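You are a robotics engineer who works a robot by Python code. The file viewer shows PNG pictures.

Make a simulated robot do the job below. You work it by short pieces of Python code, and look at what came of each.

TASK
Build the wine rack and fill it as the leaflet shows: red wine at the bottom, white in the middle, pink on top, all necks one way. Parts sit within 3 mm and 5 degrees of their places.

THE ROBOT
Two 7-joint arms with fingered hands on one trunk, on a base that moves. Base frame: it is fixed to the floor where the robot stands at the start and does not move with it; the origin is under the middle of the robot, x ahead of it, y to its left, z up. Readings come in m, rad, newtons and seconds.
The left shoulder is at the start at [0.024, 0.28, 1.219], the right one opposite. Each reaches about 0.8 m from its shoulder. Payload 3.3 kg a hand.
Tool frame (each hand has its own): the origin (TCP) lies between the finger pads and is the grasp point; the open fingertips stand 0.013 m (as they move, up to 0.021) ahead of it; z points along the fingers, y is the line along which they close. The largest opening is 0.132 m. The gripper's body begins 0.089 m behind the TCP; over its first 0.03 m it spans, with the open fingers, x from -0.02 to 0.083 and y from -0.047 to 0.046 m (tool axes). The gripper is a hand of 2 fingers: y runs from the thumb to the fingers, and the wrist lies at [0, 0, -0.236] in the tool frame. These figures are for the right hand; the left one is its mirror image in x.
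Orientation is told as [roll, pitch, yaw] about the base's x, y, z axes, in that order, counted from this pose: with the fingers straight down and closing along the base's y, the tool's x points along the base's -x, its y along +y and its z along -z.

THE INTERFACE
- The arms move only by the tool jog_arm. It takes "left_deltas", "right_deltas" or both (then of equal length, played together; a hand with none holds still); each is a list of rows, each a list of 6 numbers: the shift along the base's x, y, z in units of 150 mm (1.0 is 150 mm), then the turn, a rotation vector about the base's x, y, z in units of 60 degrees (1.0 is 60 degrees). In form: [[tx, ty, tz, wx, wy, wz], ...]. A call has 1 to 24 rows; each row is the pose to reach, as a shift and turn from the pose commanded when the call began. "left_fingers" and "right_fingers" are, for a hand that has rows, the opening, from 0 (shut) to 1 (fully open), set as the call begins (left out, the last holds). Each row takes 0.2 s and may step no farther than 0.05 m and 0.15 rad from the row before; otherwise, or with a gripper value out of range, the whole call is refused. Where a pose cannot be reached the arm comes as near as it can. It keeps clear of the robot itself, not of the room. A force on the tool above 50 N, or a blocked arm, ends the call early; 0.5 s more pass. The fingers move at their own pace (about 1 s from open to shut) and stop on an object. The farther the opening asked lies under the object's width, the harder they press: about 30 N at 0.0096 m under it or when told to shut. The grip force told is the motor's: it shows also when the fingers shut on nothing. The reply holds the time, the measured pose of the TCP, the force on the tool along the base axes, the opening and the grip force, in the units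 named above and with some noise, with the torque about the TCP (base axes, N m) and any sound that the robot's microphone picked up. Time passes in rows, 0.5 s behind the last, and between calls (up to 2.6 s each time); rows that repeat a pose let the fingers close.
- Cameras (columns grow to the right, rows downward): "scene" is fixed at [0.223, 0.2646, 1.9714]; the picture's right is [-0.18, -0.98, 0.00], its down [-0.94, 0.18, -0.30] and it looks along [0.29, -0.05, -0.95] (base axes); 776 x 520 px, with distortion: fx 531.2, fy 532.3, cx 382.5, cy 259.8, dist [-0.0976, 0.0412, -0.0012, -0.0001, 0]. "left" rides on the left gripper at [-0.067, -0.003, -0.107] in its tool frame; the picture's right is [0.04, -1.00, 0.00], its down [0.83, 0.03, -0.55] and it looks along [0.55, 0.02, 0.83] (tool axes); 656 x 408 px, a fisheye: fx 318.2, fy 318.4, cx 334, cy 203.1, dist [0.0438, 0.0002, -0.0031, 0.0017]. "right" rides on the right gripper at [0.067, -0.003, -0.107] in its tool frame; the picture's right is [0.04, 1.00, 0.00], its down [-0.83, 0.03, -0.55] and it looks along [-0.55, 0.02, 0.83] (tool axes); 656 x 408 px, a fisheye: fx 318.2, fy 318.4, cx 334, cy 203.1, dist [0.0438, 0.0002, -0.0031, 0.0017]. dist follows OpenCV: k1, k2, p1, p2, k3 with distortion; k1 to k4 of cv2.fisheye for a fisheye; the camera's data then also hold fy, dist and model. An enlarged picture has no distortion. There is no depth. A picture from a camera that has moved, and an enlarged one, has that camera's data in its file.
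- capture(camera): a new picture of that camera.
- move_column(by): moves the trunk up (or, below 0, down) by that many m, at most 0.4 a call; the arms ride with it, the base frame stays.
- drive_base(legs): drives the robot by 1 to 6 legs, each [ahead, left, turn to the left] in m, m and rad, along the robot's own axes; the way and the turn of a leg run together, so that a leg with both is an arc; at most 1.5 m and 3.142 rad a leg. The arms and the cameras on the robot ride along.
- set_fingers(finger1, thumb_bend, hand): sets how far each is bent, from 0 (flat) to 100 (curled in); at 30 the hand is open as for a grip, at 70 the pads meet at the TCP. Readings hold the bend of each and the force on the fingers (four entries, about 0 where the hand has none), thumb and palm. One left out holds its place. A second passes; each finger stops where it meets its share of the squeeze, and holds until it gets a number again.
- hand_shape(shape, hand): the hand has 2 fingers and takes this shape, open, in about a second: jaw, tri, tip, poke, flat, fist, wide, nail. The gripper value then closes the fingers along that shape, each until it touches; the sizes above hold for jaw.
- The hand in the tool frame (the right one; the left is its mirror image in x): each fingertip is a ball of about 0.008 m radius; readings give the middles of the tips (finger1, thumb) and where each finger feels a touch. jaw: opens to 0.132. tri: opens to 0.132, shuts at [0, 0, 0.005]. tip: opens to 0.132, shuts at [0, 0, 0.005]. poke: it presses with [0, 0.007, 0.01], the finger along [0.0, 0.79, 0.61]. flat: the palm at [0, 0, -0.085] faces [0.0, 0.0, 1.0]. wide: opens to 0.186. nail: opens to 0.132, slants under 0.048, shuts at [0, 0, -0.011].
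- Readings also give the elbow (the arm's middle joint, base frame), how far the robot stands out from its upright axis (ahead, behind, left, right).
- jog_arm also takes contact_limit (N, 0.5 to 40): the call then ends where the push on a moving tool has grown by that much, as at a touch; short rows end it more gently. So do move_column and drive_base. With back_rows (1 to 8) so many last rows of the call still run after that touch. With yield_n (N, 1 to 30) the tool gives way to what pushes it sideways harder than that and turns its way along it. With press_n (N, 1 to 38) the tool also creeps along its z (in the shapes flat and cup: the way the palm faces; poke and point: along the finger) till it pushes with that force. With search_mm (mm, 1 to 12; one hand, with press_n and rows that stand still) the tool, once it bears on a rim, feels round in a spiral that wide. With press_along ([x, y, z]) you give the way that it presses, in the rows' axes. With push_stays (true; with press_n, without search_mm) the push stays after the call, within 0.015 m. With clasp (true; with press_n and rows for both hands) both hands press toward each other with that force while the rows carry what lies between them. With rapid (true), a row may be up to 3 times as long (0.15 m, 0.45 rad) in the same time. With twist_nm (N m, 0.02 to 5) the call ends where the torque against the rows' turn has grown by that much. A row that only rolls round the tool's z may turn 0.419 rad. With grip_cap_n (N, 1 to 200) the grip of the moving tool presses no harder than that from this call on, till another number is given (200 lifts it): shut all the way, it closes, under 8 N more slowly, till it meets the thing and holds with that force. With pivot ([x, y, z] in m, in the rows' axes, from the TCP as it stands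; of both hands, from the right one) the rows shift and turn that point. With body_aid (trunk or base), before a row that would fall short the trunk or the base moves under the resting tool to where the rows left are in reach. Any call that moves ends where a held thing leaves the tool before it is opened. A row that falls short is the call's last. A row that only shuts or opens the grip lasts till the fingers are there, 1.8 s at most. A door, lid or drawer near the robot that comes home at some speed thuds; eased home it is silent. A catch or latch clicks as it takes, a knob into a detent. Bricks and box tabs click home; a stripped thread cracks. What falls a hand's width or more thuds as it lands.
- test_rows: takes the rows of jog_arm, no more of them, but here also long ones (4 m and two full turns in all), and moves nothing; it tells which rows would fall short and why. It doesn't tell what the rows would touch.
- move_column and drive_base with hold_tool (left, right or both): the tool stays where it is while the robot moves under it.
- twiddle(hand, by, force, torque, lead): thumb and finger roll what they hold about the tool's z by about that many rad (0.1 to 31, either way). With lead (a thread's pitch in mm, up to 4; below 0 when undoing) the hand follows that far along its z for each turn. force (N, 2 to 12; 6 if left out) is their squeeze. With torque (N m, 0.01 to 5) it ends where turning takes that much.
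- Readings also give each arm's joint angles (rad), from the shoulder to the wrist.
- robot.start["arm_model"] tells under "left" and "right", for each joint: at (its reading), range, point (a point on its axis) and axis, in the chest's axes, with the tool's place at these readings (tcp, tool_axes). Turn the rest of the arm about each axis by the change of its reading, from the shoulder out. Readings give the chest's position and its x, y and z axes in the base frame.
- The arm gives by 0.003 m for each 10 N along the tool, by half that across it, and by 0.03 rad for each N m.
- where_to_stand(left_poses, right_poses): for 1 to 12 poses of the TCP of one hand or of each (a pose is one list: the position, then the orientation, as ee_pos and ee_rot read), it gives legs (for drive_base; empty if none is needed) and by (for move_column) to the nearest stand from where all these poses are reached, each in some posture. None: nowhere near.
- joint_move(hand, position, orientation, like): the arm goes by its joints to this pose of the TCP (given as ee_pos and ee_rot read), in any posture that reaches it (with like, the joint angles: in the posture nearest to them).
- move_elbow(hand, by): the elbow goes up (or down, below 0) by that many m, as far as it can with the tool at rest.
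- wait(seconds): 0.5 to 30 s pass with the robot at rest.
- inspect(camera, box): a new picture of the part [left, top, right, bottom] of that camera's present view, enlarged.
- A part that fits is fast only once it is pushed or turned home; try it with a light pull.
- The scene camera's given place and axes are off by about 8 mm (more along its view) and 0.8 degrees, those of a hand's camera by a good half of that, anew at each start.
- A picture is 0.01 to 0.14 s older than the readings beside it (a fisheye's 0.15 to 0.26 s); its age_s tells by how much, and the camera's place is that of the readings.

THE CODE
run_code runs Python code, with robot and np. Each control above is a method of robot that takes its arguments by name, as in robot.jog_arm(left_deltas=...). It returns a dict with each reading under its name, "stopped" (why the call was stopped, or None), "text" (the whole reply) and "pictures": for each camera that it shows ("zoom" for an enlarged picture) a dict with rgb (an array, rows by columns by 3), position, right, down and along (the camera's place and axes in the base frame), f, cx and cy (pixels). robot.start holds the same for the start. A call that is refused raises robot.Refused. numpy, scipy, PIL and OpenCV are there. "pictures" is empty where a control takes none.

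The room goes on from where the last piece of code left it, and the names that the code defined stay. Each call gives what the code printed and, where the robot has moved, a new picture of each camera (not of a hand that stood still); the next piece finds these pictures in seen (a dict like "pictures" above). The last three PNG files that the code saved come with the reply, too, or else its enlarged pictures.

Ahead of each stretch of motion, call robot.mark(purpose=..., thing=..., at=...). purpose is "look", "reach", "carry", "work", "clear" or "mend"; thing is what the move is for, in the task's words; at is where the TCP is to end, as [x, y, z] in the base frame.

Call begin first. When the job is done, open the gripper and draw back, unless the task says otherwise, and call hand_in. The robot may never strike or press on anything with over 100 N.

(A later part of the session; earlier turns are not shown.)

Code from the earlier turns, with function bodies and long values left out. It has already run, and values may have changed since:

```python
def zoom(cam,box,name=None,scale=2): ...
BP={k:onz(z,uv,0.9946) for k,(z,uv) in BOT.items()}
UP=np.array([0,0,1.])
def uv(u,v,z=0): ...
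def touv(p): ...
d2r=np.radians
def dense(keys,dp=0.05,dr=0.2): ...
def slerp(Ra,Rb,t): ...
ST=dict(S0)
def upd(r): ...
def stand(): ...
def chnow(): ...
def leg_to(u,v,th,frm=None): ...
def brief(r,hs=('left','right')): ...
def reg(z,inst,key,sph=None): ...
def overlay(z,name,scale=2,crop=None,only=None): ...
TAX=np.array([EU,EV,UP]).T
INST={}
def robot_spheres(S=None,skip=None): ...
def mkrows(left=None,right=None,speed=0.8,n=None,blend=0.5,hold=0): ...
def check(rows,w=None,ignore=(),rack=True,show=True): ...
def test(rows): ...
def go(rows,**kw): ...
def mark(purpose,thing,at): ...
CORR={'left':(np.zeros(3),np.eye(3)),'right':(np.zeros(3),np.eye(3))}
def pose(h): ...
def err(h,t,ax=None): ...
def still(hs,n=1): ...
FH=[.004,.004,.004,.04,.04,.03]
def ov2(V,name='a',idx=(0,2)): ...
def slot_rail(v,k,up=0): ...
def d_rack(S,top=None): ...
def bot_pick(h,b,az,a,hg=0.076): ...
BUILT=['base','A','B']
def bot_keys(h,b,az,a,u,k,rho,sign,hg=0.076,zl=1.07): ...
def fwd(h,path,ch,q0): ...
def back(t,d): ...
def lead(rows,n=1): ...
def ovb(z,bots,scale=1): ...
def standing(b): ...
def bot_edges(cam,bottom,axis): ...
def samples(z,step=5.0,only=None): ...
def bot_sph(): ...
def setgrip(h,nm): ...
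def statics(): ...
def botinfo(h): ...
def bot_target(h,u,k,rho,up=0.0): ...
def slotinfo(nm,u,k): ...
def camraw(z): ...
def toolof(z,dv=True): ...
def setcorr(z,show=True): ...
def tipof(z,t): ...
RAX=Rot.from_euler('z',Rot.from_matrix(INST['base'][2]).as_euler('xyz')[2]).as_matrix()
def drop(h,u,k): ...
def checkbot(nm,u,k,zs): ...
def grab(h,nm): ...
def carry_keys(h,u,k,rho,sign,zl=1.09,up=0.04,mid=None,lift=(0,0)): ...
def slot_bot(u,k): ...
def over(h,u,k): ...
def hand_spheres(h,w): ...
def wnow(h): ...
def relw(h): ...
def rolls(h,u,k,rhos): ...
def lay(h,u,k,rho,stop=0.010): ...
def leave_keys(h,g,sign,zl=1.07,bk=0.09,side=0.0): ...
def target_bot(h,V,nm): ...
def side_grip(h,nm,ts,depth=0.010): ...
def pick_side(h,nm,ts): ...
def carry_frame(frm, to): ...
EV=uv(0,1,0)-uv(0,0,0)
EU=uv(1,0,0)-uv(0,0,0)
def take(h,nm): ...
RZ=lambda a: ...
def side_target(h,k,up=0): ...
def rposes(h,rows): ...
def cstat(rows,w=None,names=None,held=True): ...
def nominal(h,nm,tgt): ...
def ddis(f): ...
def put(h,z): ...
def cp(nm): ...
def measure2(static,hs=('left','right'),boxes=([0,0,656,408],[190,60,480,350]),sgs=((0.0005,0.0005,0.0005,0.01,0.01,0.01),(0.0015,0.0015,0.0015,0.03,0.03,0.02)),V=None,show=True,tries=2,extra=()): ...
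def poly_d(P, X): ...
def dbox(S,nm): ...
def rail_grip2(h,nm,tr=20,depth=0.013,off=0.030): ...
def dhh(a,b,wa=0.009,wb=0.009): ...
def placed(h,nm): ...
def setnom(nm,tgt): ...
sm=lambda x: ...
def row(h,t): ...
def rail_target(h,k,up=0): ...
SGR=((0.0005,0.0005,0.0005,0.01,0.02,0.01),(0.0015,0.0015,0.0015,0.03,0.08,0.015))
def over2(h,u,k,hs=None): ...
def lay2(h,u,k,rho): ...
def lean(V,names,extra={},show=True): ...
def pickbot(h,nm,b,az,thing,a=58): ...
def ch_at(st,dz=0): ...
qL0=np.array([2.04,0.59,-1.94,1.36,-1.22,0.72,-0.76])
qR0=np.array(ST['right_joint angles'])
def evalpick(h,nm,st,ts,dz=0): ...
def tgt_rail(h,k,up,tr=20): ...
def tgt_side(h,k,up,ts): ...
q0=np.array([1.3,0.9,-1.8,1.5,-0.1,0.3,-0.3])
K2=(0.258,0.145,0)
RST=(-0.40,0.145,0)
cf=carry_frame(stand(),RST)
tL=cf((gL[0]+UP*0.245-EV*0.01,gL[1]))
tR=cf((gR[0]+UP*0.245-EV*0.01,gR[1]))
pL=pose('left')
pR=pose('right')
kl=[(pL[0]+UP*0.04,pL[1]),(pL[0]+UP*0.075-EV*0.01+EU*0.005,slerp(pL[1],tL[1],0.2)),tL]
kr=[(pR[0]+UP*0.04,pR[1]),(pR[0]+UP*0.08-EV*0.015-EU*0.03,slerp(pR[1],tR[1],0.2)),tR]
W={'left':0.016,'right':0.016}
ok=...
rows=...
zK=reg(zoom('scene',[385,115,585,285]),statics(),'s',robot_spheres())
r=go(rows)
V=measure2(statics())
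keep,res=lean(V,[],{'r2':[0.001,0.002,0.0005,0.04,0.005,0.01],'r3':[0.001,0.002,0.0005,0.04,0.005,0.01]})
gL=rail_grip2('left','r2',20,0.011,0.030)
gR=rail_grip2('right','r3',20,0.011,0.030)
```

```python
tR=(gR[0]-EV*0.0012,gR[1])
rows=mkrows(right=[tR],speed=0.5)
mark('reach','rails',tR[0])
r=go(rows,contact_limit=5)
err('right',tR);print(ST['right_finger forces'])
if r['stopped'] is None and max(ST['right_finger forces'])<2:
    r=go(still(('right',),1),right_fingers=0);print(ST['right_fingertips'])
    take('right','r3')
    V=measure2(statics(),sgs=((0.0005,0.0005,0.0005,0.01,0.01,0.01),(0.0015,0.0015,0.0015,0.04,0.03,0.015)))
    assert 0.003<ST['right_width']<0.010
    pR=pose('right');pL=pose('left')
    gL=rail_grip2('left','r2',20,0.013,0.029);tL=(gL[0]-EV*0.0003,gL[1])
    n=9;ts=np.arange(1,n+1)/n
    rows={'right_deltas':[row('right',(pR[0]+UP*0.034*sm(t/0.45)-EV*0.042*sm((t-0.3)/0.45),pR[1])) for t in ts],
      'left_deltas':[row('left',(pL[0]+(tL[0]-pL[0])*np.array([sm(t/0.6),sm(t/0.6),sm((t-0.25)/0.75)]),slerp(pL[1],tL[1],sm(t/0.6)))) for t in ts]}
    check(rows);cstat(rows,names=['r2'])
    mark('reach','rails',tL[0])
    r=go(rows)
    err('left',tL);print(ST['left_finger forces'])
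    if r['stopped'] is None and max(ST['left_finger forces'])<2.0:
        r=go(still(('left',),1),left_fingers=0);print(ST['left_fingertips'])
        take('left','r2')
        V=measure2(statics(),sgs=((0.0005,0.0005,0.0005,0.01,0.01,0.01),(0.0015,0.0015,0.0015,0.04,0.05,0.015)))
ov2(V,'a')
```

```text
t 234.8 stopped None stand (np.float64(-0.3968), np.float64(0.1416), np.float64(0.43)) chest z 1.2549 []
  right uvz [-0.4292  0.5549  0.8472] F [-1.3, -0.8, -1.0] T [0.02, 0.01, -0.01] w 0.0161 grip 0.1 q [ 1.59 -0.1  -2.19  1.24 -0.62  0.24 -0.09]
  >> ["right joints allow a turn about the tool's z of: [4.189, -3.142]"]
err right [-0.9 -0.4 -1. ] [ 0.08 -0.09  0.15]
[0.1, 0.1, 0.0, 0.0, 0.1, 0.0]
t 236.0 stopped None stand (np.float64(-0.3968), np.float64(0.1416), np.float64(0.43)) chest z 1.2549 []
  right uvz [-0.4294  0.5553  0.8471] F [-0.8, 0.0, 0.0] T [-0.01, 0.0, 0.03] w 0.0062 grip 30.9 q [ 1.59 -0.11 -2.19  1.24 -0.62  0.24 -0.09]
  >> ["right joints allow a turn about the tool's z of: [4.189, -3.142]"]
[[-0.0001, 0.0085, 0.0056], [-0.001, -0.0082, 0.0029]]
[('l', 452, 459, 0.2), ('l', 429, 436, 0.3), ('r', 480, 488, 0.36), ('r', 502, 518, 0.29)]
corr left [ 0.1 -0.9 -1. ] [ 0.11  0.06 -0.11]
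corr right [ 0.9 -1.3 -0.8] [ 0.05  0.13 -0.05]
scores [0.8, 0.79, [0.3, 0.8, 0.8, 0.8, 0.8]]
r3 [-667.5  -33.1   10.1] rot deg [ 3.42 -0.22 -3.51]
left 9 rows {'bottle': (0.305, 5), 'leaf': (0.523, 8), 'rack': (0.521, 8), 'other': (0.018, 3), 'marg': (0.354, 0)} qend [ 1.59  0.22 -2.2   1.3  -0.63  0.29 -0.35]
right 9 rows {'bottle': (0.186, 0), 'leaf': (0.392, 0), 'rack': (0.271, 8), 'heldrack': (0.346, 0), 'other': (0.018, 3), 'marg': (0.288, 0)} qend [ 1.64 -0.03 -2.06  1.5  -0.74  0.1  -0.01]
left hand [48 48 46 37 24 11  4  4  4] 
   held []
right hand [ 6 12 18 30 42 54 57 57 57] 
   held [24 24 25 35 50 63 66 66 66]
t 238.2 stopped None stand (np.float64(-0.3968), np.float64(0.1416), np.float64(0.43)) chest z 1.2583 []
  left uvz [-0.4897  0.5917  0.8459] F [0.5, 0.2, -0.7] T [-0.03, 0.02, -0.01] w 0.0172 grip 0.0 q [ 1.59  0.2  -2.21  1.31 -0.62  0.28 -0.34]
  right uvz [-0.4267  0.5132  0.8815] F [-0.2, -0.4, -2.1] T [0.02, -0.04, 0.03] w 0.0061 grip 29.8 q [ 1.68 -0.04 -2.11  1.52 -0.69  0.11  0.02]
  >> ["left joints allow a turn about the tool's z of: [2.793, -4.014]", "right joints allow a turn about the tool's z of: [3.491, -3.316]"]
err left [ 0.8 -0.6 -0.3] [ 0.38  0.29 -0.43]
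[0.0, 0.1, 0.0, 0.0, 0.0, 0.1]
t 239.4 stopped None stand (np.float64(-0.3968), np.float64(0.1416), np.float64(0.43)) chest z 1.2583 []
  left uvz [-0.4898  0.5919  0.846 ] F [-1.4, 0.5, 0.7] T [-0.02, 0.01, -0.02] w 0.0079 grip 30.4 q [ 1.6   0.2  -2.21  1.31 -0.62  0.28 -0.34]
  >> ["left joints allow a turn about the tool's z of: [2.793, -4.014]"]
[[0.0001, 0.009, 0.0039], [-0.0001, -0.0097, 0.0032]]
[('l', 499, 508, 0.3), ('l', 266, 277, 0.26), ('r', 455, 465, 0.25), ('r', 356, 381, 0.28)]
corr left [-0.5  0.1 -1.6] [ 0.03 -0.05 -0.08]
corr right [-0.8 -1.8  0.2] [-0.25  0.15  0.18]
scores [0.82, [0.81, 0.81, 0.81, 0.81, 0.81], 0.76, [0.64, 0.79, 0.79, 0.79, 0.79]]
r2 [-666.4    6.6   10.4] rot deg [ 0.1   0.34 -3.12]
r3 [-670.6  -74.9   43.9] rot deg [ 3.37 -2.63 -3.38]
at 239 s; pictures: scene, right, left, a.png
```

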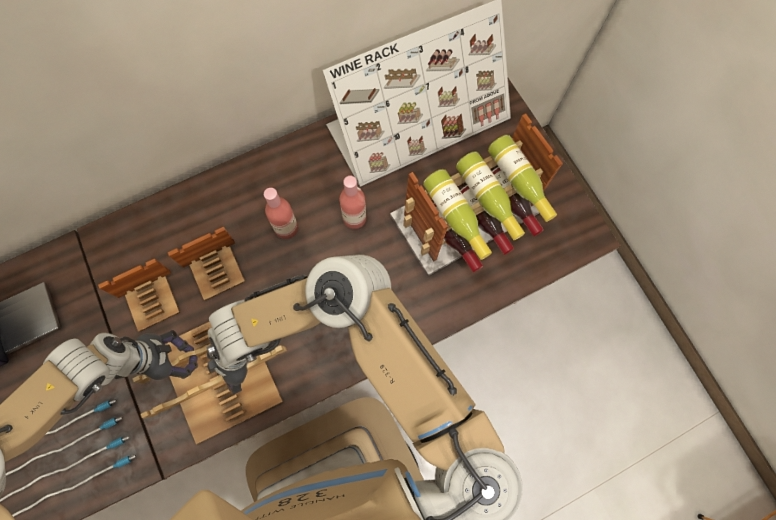

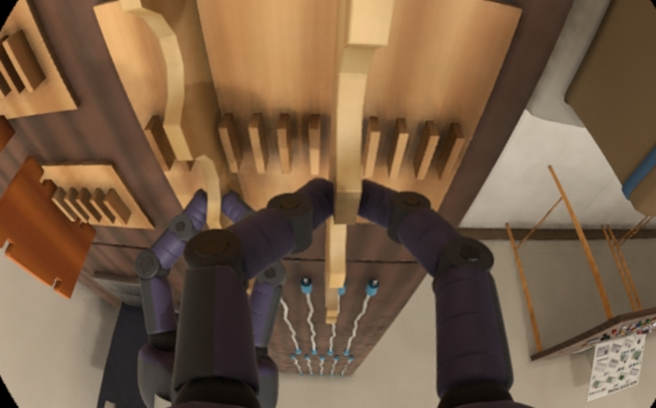

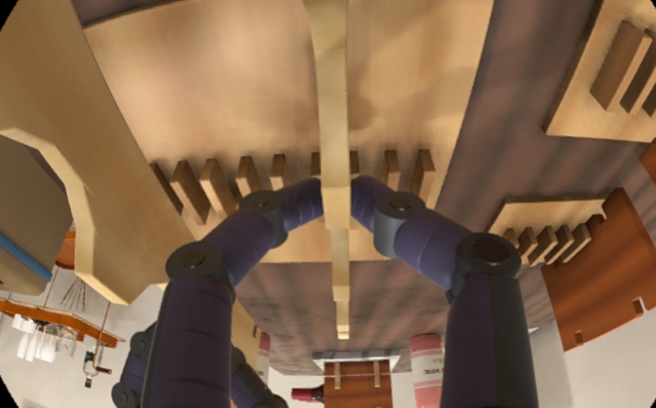

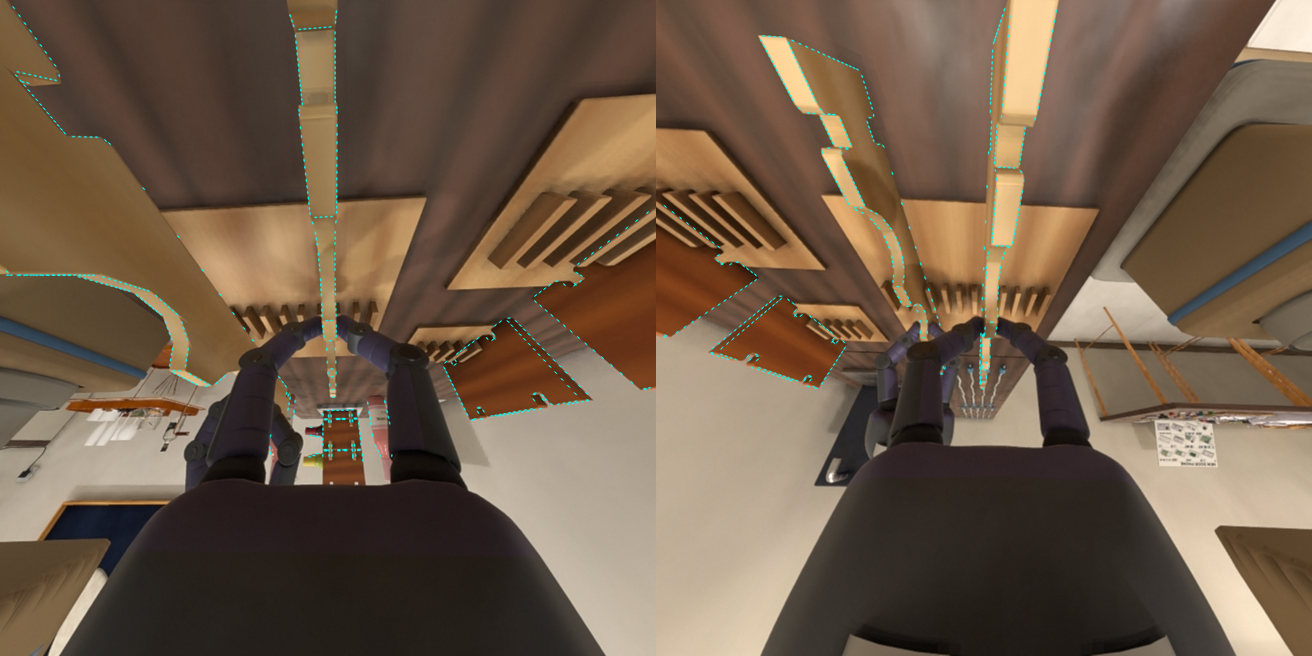

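```python
cf=carry_frame(stand(),K2)
cL=cf(rail_target('left',2,0.09));cR=cf(rail_target('right',2,0.09))
cL=(cL[0]-EV*0.02,cL[1]);cR=(cR[0]-EV*0.02,cR[1])
print(touv(cL[0]),touv(cR[0]))
pL=pose('left');pR=pose('right')
kl=[(pL[0]+UP*0.05,pL[1]),(pL[0]+UP*0.15+EV*0.005,pL[1]),cL]
kr=[(pR[0]+UP*0.04,pR[1]),(pR[0]+UP*0.13+EV*0.005,pR[1]),cR]
rows=mkrows(left=kl,right=kr,speed=0.5)
check(rows);test(rows)
mark('carry','rails',rail_target('left',2)[0])
r=go(rows)
V=measure2(statics(),sgs=SGR)
low=min((INST[a][1]+INST[a][2]@[x,0,-0.05])[2] for a in('r2','r3') for x in(-0.155,0.155));print('lowest corner',low)
ov2(V,'a')
```

```text
[-0.4776  0.6371  1.1308] [-0.4129  0.5651  1.1329]
left 15 rows {'bottle': (0.175, 11), 'leaf': (0.371, 0), 'rack': (0.521, 0), 'heldrack': (0.346, 0), 'other': (0.02, 0), 'marg': (0.368, 0)} qend [ 2.14  0.11 -2.11  1.09 -1.    0.87 -0.33]
right 15 rows {'bottle': (0.196, 0), 'leaf': (0.421, 0), 'rack': (0.283, 0), 'heldrack': (0.35, 0), 'other': (0.02, 0), 'marg': (0.358, 0)} qend [ 2.15 -0.   -1.95  1.24 -0.93  0.83 -0.11]
test: every row is in reach
left fingertips at the last pose, as now bent (base frame): [[0.47, 0.633, 1.128], [0.488, 0.639, 1.129]]
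right fingertips at the last pose, as now bent (base frame): [[0.418, 0.554, 1.129], [0.436, 0.559, 1.13]]
t 243.4 stopped None stand (np.float64(-0.3968), np.float64(0.1416), np.float64(0.43)) chest z 1.2549 []
  left uvz [-0.4788  0.6388  1.1291] F [0.2, -1.2, -1.7] T [-0.03, 0.01, -0.03] w 0.0079 grip 29.9 q [ 2.16  0.1  -2.1   1.1  -1.01  0.87 -0.31]
  right uvz [-0.4135  0.5646  1.133 ] F [0.5, 0.2, -0.7] T [-0.04, -0.02, 0.03] w 0.0061 grip 30.4 q [ 2.17  0.01 -1.95  1.26 -0.92  0.83 -0.09]
  >> ["left joints allow a turn about the tool's z of: [3.142, -3.665]", "right joints allow a turn about the tool's z of: [3.316, -3.491]"]
[('l', 396, 491, 0.4), ('l', 806, 849, 0.38), ('r', 254, 343, 0.34), ('r', 290, 339, 0.3)]
corr left [ 0.5 -0.5  0.4] [ 0.07 -0.1  -0.13]
corr right [-17.   -1.4   2. ] [-0.    0.1   0.37]
scores [0.79, [0.23, 0.8, 0.8, 0.8, 0.8], 0.7, [0.65, 0.82, 0.82, 0.82, 0.82]]
r2 [-649.8   52.3  293.2] rot deg [0.91 6.82 0.37]
r3 [-668.9  -23.8  296.8] rot deg [-0.07 -2.02 -0.4 ]
lowest corner 1.0704241297880683
at 243 s; pictures: scene, right, left, a.png
```

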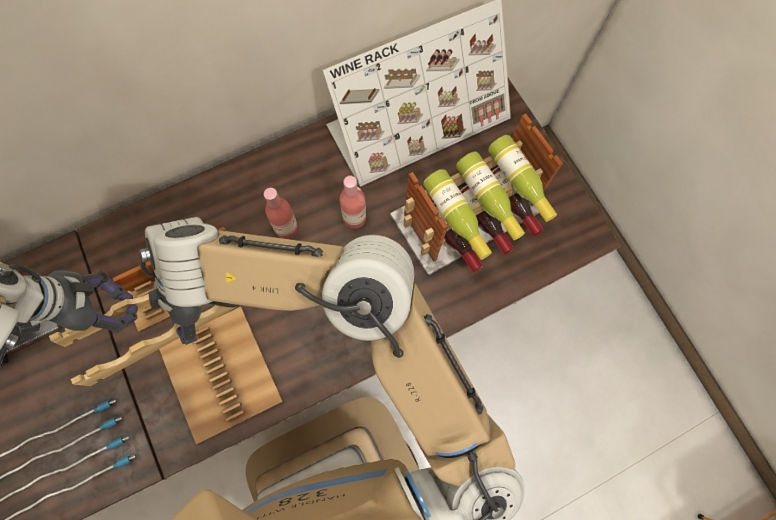

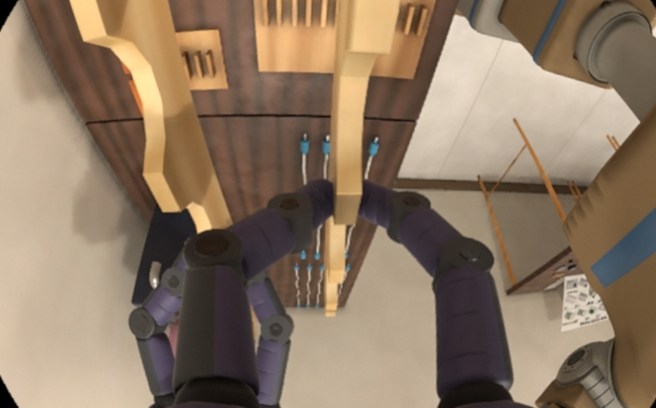

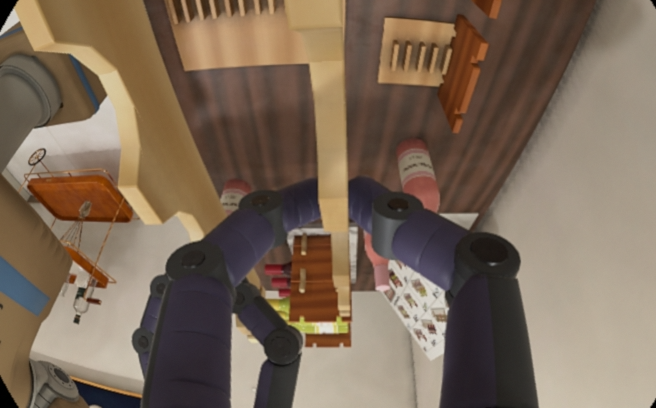

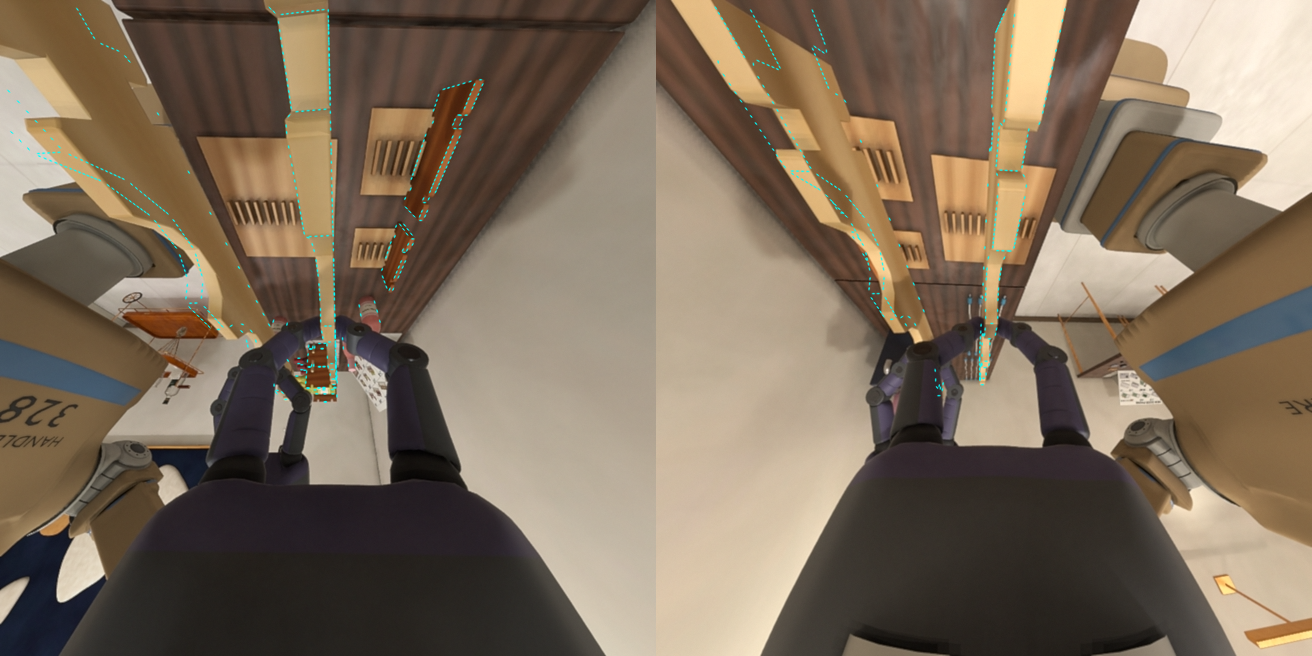

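```python
CORR['right']=(TAX@np.array([0.0005,-0.001,0]),np.eye(3))
mark('carry','rails',rail_target('left',2)[0])
r=upd(robot.drive_base(legs=[leg_to(*K2)]));brief(r)
V=measure2(statics(),sgs=SGR);V=measure2(statics(),sgs=SGR)
ov2(V,'a')
hL=rail_target('left',2,0.045);hR=rail_target('right',2,0.045)
rows=mkrows(left=[hL],right=[hR],speed=0.4)
check(rows);cstat(rows,names=['L2','R2']);test(rows)
```

```text
t 247.2 stopped None stand (np.float64(0.2564), np.float64(0.1493), np.float64(0.03)) chest z 1.2562 []
  left uvz [0.1795 0.6409 1.1316] F [-0.4, 0.8, -0.2] T [0.01, 0.01, 0.04] w 0.0079 grip 29.8 q [ 2.16  0.1  -2.09  1.1  -1.01  0.87 -0.31]
  right uvz [0.2436 0.5703 1.1348] F [-0.2, 0.3, -1.6] T [0.0, -0.04, -0.02] w 0.0061 grip 29.5 q [ 2.17  0.01 -1.95  1.26 -0.92  0.83 -0.09]
[('l', 688, 700, 0.36), ('l', 616, 631, 0.36), ('r', 707, 714, 0.36), ('r', 711, 769, 0.51)]
corr left [ 1.5 -0.8 -0.2] [ 0.09 -0.1   0.05]
corr right [ 2.7 -1.5 -1.6] [-0.05  0.27 -0.02]
scores [0.72, [0.8, 0.81, 0.8, 0.81, 0.81], 0.72, [0.73, 0.73, 0.73, 0.73, 0.73]]
r2 [  7.8  18.3 293.1] rot deg [0.97 7.26 0.67]
r3 [  5.7 -56.5 295.2] rot deg [-0.01 -2.13 -0.57]
[('l', 646, 659, 0.39), ('l', 547, 564, 0.41), ('r', 708, 715, 0.45), ('r', 704, 767, 0.48)]
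corr left [ 1.5 -0.8 -0.2] [ 0.12 -0.11  0.04]
corr right [ 2.7 -1.5 -1.7] [-0.05  0.3  -0.03]
scores [0.73, [0.81, 0.81, 0.81, 0.81, 0.81], 0.73, [0.73, 0.73, 0.73, 0.73, 0.73]]
r2 [  7.8  18.2 293.2] rot deg [0.99 7.23 0.65]
r3 [  5.7 -56.5 295. ] rot deg [-0.14 -2.11 -0.58]
left 4 rows {'bottle': (0.117, 3), 'leaf': (0.229, 3), 'rack': (0.08, 3), 'heldrack': (0.021, 3), 'other': (0.028, 3), 'marg': (0.469, 0)} qend [ 2.    0.2  -2.08  1.07 -0.88  0.82 -0.37]
right 4 rows {'bottle': (0.173, 3), 'leaf': (0.292, 3), 'rack': (0.083, 3), 'heldrack': (0.021, 3), 'other': (0.028, 3), 'marg': (0.394, 3)} qend [ 2.04 -0.01 -2.    1.19 -0.84  0.77 -0.15]
left hand [133 122 113 108] 
   held [40 32 24 21]
right hand [126 118 111 108] 
   held [51 39 27 21]
test: every row is in reach
left fingertips at the last pose, as now bent (base frame): [[0.675, 0.016, 1.082], [0.692, 0.022, 1.083]]
right fingertips at the last pose, as now bent (base frame): [[0.622, -0.064, 1.085], [0.639, -0.058, 1.084]]
at 247 s; pictures: scene, right, left, a.png
```

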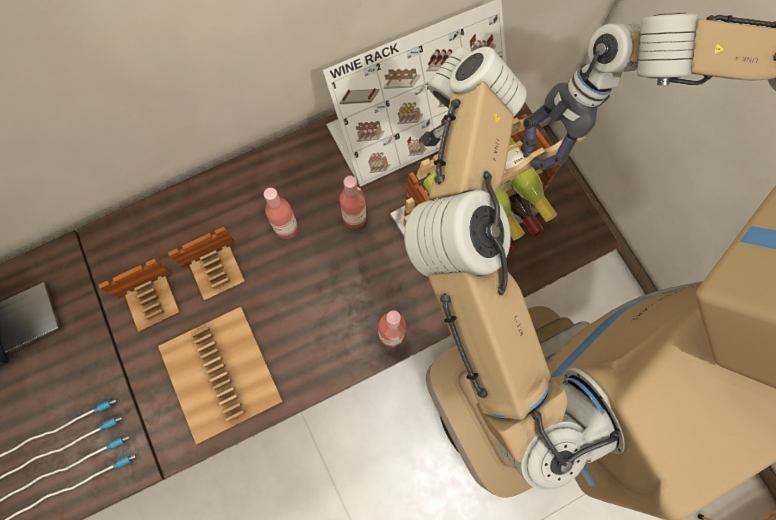

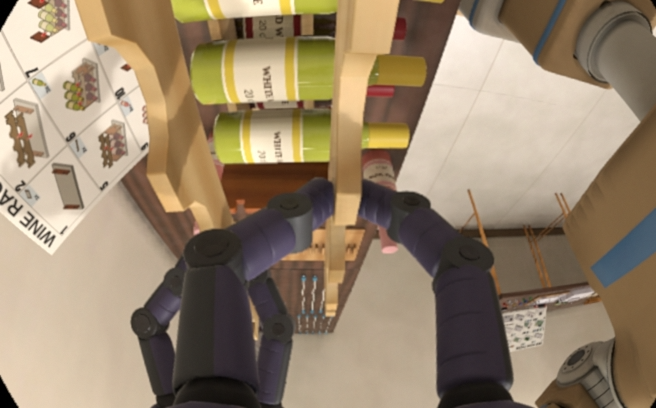

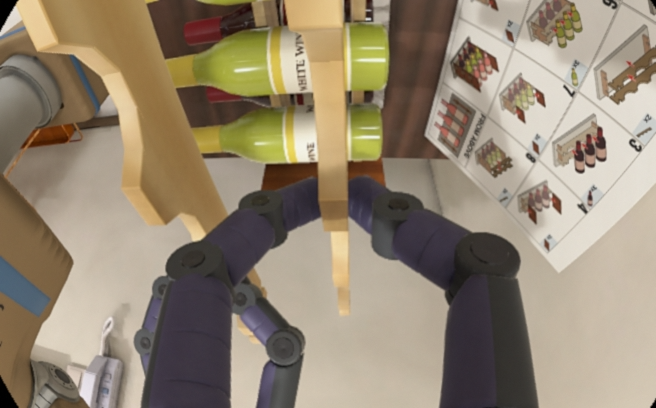

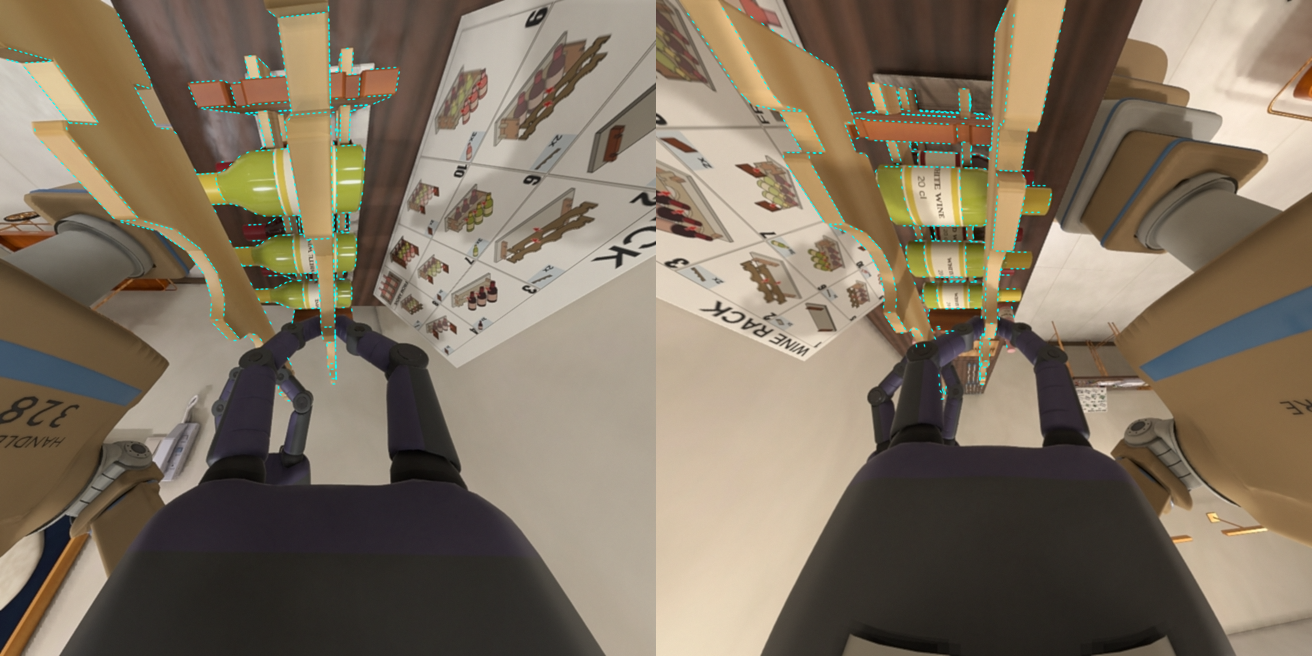

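```python
mark('carry','rails',rail_target('left',2)[0])
r=go(rows)
V=measure2(statics(),sgs=SGR)
keep,res=lean(V,['L2','R2'],{'r2':FH,'r3':FH})
ov2(V,'a')
for a in keep: INST[a]=keep[a]
```

```text
t 249.2 stopped None stand (np.float64(0.2561), np.float64(0.1493), np.float64(0.03)) chest z 1.2562 []
  left uvz [0.1736 0.6606 1.0856] F [0.2, 0.0, -1.1] T [0.01, -0.02, 0.01] w 0.0082 grip 30.3 q [ 2.    0.2  -2.06  1.09 -0.9   0.81 -0.36]
  right uvz [0.2404 0.5872 1.086 ] F [0.6, 0.9, -0.5] T [-0.02, -0.02, 0.02] w 0.0061 grip 30.5 q [ 2.05  0.01 -1.98  1.22 -0.85  0.75 -0.14]
  >> ["left joints allow a turn about the tool's z of: [3.142, -3.84]", "right joints allow a turn about the tool's z of: [3.491, -3.316]"]
[('l', 666, 677, 0.36), ('l', 515, 523, 0.39), ('r', 772, 785, 0.36), ('r', 683, 726, 0.54)]
corr left [-0.6 -0.7 -1.1] [-0.   -0.17 -0.15]
corr right [-0.6 -0.1 -0.3] [-0.05  0.24  0.  ]
scores [0.76, [0.51, 0.73, 0.73, 0.73, 0.73], 0.69, [0.73, 0.73, 0.73, 0.73, 0.73]]
r2 [ -1.1  38.3 250.9] rot deg [0.57 0.34 0.4 ]
r3 [ -1.8 -37.6 250.3] rot deg [ 0.11 -0.08 -0.03]
[('l', 673, 676, 0.34), ('l', 519, 527, 0.37), ('r', 754, 762, 0.38), ('r', 693, 727, 0.56)]
L2 [-134.7    0.1  179.6] rot deg [-0.6   0.21 89.9 ]
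R2 [134.9   0.2 179.7] rot deg [  0.89  -0.15 -89.92]
r2 [ -0.7  38.4 250.7] rot deg [0.52 0.32 0.38]
r3 [ -1.9 -37.5 250.2] rot deg [ 0.11 -0.03 -0.07]
at 249 s; pictures: scene, right, left, a.png
```

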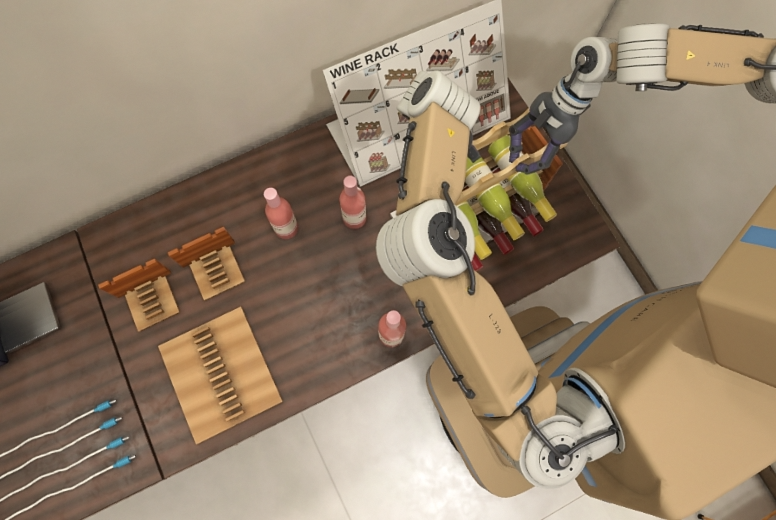

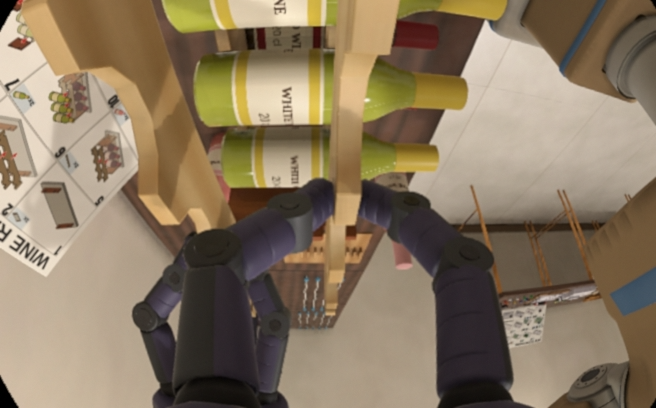

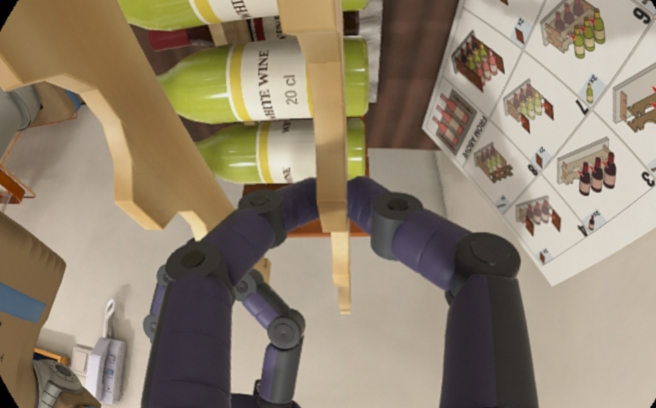

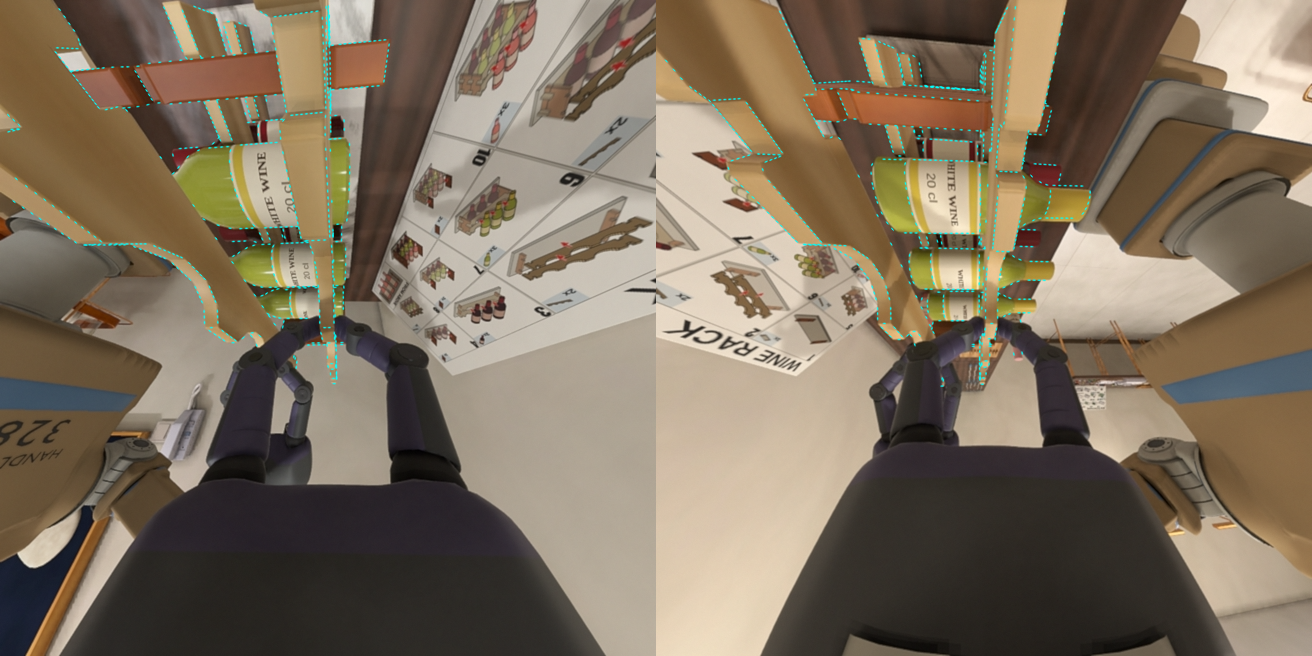

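```python
kl=[rail_target('left',2,0.034),rail_target('left',2,-0.0035)]
kr=[rail_target('right',2,0.034),rail_target('right',2,-0.0035)]
rows=mkrows(left=kl,right=kr,speed=0.4,n=6,hold=1)
mark('carry','rails',kl[-1][0])
r=go(rows,contact_limit=8)
err('left',kl[-1],RAX);err('right',kr[-1],RAX)
V=measure2(statics(),sgs=SGR)
keep,res=lean(V,['L2','R2','r4','r5'],{'r2':FH,'r3':FH})
ov2(V,'a')
for a in keep: INST[a]=keep[a]
```

```text
t 251.6 stopped None stand (np.float64(0.2561), np.float64(0.1493), np.float64(0.03)) chest z 1.2557 []
  left uvz [0.1732 0.66   1.0391] F [1.3, 0.6, 5.3] T [0.03, 0.03, 0.01] w 0.0083 grip 30.0 q [ 1.9   0.22 -2.06  1.1  -0.84  0.73 -0.38]
  right uvz [0.2374 0.5876 1.0435] F [-0.2, 0.2, 4.2] T [-0.01, -0.02, 0.02] w 0.0062 grip 30.2 q [ 1.95  0.02 -2.    1.25 -0.81  0.65 -0.15]
  >> ["left joints allow a turn about the tool's z of: [2.967, -3.84]", "right joints allow a turn about the tool's z of: [3.491, -3.316]"]
err left [ 0.5 -0.7  3. ] [ 0.36 -0.29 -0.22]
err right [-1.6 -0.6  4. ] [ 0.27  0.15 -0.1 ]
[('l', 606, 609, 0.41), ('l', 518, 532, 0.31), ('r', 749, 776, 0.4), ('r', 712, 781, 0.55)]
corr left [-0.7 -0.2 -1. ] [ 0.02 -0.03 -0.1 ]
corr right [ 1.2  0.1 -1.2] [-0.13  0.05  0.08]
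scores [0.78, [0.74, 0.75, 0.75, 0.75, 0.75], 0.67, [0.75, 0.75, 0.75, 0.75, 0.75]]
r2 [  0.2  37.6 206.1] rot deg [ 0.36 -0.08 -0.11]
r3 [  0.3 -38.5 205.8] rot deg [ 0.16  0.03 -0.13]
[('l', 596, 600, 0.28), ('l', 521, 534, 0.28), ('r', 760, 778, 0.35), ('r', 740, 794, 0.61)]
L2 [-134.7   -0.1  180.1] rot deg [ 0.51  0.18 90.26]
R2 [135.4  -0.6 179.8] rot deg [ -0.41   0.15 -89.94]
r4 [  0.1  38.4 115.5] rot deg [-0.07 -0.04 -0.13]
r5 [  0.1 -38.3 115.4] rot deg [ 0.11 -0.19  0.07]
r2 [  0.3  37.6 206.1] rot deg [ 0.41  0.   -0.07]
r3 [  0.5 -38.6 205.7] rot deg [ 0.21  0.14 -0.15]
at 252 s; pictures: scene, right, left, a.png
```

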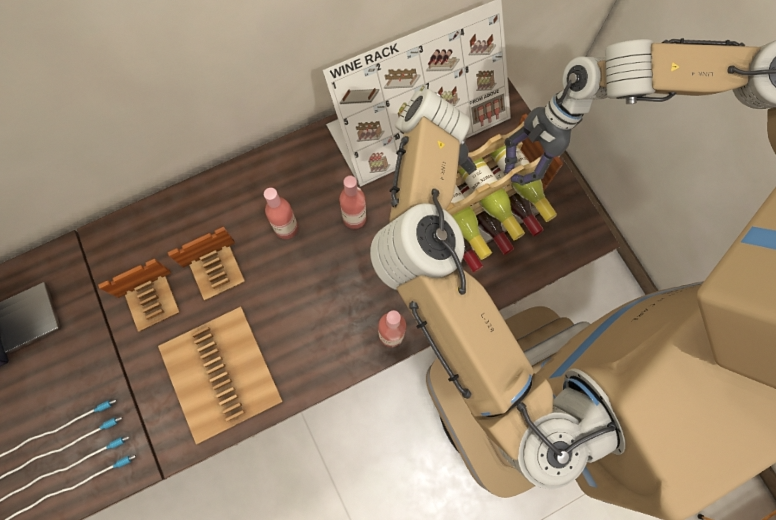

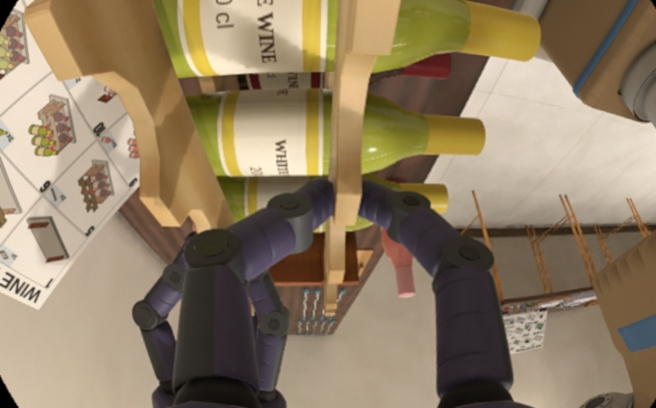

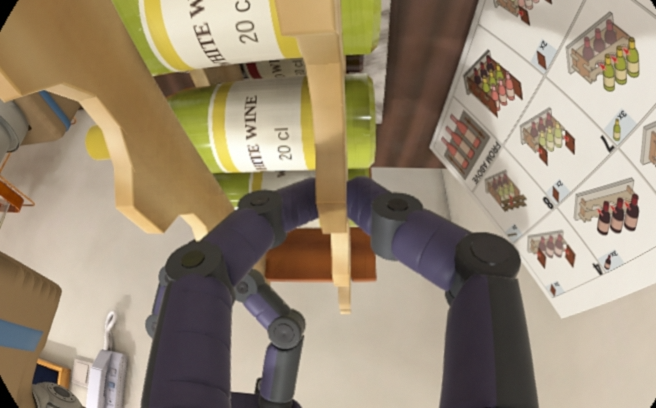

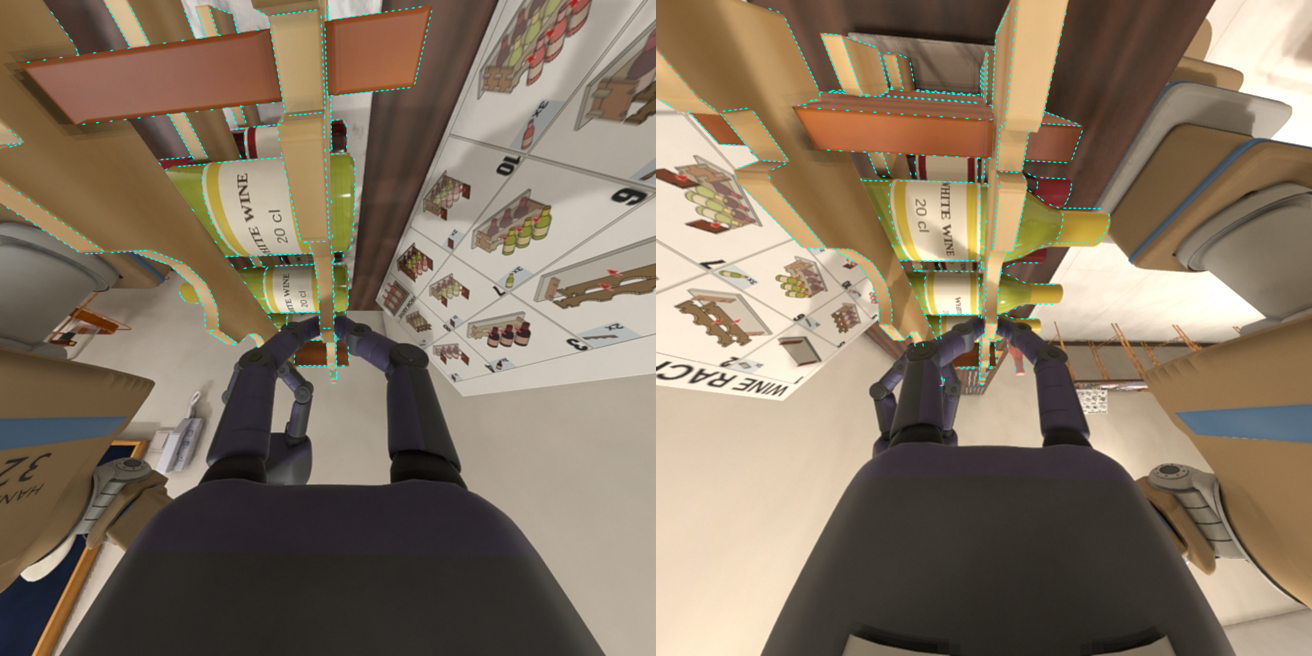

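```python
setnom('r2',slot_rail(0.038,2));setnom('r3',slot_rail(-0.038,2))
for n in('r2','r3'):
    if n not in BUILT: BUILT.append(n)
c=chnow()
for b,azs in(('pinkN',(60,75,90)),('pinkL',(0,10,20)),('pinkR',(20,30,45))):
    for u in(0.08,0,-0.08):
        print(b,u,[(az,)+fwd('left',dense(bot_keys('left',b,az,58,u,2,6,1,0.0755,1.15)),c,q0)[:3] for az in azs])
def evalpick(h,nm,st,ts,dz=0):
    g=side_grip(h,nm,ts,0.012);c=ch_at(st,dz)
    path=dense([(g[0]+UP*0.2-EV*0.06,g[1]),(g[0]+UP*0.05,g[1]),g])
    m=fwd(h,path,c,qL0 if h=='left' else qR0)
    return m[0]
for dz in(0,-0.04,-0.07):
  for st in((-0.302,0.26,-3),(-0.302,0.26,0),(-0.302,0.26,3)):
    print(dz,st,'L',[(ts,evalpick('left','L3',st,ts,dz)) for ts in(5,12,20)],'R',[(ts,evalpick('right','R3',st,ts,dz)) for ts in(35,45,55)])
```

```text
pinkN 0.08 [(60, 0.03, 11, 21), (75, 0.13, 20, 21), (90, -1.0, 6, 21)]
pinkN 0 [(60, 0.01, 11, 21), (75, 0.11, 11, 21), (90, -1.0, 6, 21)]
pinkN -0.08 [(60, -1.0, 11, 21), (75, 0.06, 11, 21), (90, -1.0, 6, 21)]
pinkL 0.08 [(0, 0.13, 24, 25), (10, 0.13, 24, 25), (20, 0.12, 22, 23)]
pinkL 0 [(0, 0.27, 20, 25), (10, 0.31, 22, 25), (20, 0.27, 0, 23)]
pinkL -0.08 [(0, 0.25, 21, 25), (10, 0.28, 22, 25), (20, 0.27, 0, 23)]
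pinkR 0.08 [(20, 0.13, 22, 23), (30, 0.12, 22, 23), (45, 0.11, 22, 23)]
pinkR 0 [(20, 0.31, 19, 23), (30, 0.34, 20, 23), (45, 0.37, 22, 23)]
pinkR -0.08 [(20, 0.28, 20, 23), (30, 0.31, 20, 23), (45, 0.39, 20, 23)]
0 (-0.302, 0.26, -3) L [(5, -1.0), (12, -1.0), (20, -0.1)] R [(35, -1.0), (45, -1.0), (55, -1.0)]
0 (-0.302, 0.26, 0) L [(5, 0.05), (12, 0.08), (20, 0.07)] R [(35, -1.0), (45, -1.0), (55, -1.0)]
0 (-0.302, 0.26, 3) L [(5, 0.2), (12, 0.26), (20, 0.27)] R [(35, -1.0), (45, -1.0), (55, -1.0)]
-0.04 (-0.302, 0.26, -3) L [(5, -1.0), (12, 0.01), (20, 0.01)] R [(35, -0.25), (45, -0.2), (55, -0.23)]
-0.04 (-0.302, 0.26, 0) L [(5, 0.09), (12, 0.16), (20, 0.2)] R [(35, -1.0), (45, -1.0), (55, -1.0)]
-0.04 (-0.302, 0.26, 3) L [(5, 0.18), (12, 0.23), (20, 0.29)] R [(35, -1.0), (45, -1.0), (55, -1.0)]
-0.07 (-0.302, 0.26, -3) L [(5, -1.0), (12, 0.0), (20, 0.08)] R [(35, -0.15), (45, 0.02), (55, 0.07)]
-0.07 (-0.302, 0.26, 0) L [(5, 0.06), (12, 0.13), (20, 0.2)] R [(35, -1.0), (45, -1.0), (55, -1.0)]
-0.07 (-0.302, 0.26, 3) L [(5, 0.15), (12, 0.21), (20, 0.26)] R [(35, -1.0), (45, -1.0), (55, -1.0)]
at 252 s; pictures: none, as the robot has not moved
```

```python
for st in((-0.30,0.26,-10),(-0.29,0.26,-12),(-0.28,0.26,-14),(-0.26,0.26,-16),(-0.26,0.255,-20)):
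    print(st,'leg',round(float(np.hypot(st[0]+0.608,0.46-st[1])),3),'R',[(ts,evalpick('right','R3',st,ts)) for ts in(25,30,38,45)])
for st in((-0.302,0.26,3),(-0.30,0.26,6),(-0.28,0.255,6),(-0.28,0.25,8)):
    print(st,'L',[(ts,evalpick('left','L3',st,ts)) for ts in(15,20,25,30)])
```

```text
(-0.3, 0.26, -10) leg 0.367 R [(25, -0.11), (30, 0.02), (38, 0.17), (45, 0.23)]
(-0.29, 0.26, -12) leg 0.376 R [(25, -0.03), (30, 0.12), (38, 0.26), (45, 0.31)]
(-0.28, 0.26, -14) leg 0.384 R [(25, 0.06), (30, 0.2), (38, 0.33), (45, 0.37)]
(-0.26, 0.26, -16) leg 0.401 R [(25, 0.04), (30, 0.19), (38, 0.34), (45, 0.39)]
(-0.26, 0.255, -20) leg 0.404 R [(25, 0.28), (30, 0.39), (38, 0.5), (45, 0.54)]
(-0.302, 0.26, 3) L [(15, 0.28), (20, 0.27), (25, 0.24), (30, 0.18)]
(-0.3, 0.26, 6) L [(15, 0.29), (20, 0.31), (25, 0.33), (30, 0.35)]
(-0.28, 0.255, 6) L [(15, 0.28), (20, 0.29), (25, 0.3), (30, 0.24)]
(-0.28, 0.25, 8) L [(15, 0.26), (20, 0.28), (25, 0.3), (30, 0.29)]
at 252 s; pictures: none, as the robot has not moved
```

```python
SR=(-0.265,0.247,-19);SL=(-0.29,0.252,6)
print([(ts,evalpick('right','R3',SR,ts)) for ts in(30,33,38)],[(ts,evalpick('left','L3',SL,ts)) for ts in(20,25)])
placed('left','r2');placed('right','r3')
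gR=side_grip('right','R3',33,0.012);cf=carry_frame(stand(),SR)
PARK2=(uv(0.49,0.53,1.15),cf(gR)[1])
gL=bot_pick('left',BP['pinkN'],d2r(72),d2r(58),0.0755);preL=back(gL,0.085)
pL=pose('left');pR=pose('right')
kl=[(pL[0]+UP*0.05-EU*0.005,pL[1]),(uv(0.04,0.60,1.13),slerp(pL[1],gL[1],0.3)),(uv(-0.18,0.44,1.07),slerp(pL[1],gL[1],0.9)),preL]
kr=[(pR[0]+UP*0.05+EU*0.005,pR[1]),(uv(0.31,0.565,1.135),slerp(pR[1],PARK2[1],0.3)),PARK2]
rows=lead(mkrows(left=kl,right=kr,speed=0.85))
W={'left':0.078,'right':0.016}
check(rows,w=W);cstat(rows,w=W,names=['r2','r3','L2','R2']);test(rows)
print(touv(preL[0]))
```

```text
[(30, 0.28), (33, 0.33), (38, 0.4)] [(20, 0.3), (25, 0.29)]
left 18 rows {'bottle': (0.051, 17), 'leaf': (0.186, 0), 'rack': (0.012, 0), 'other': (0.044, 0), 'marg': (0.057, 17)} qend [ 1.84  1.61 -2.51  1.55 -0.5   0.96 -1.11]
right 18 rows {'bottle': (0.287, 0), 'leaf': (0.269, 0), 'rack': (0.004, 1), 'other': (0.044, 0), 'marg': (0.402, 0)} qend [ 2.31  1.02 -1.91  2.02 -1.05  0.56 -0.02]
left hand [ 12  15  23  35  48  53  57  76  97 124 154 187 218 240 243 245 246 246] 
   held []
right hand [  4   4   5  17  33  47  62  64  70  74  79  88 100 115 131 145 154 159] 
   held []
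test: every row is in reach
left fingertips at the last pose, as now bent (base frame): [[0.358, 0.265, 0.917], [0.373, 0.276, 0.917]]
right fingertips at the last pose, as now bent (base frame): [[0.638, -0.319, 1.144], [0.656, -0.32, 1.145]]
[-0.1604  0.4255  0.9213]
at 252 s; pictures: scene
```

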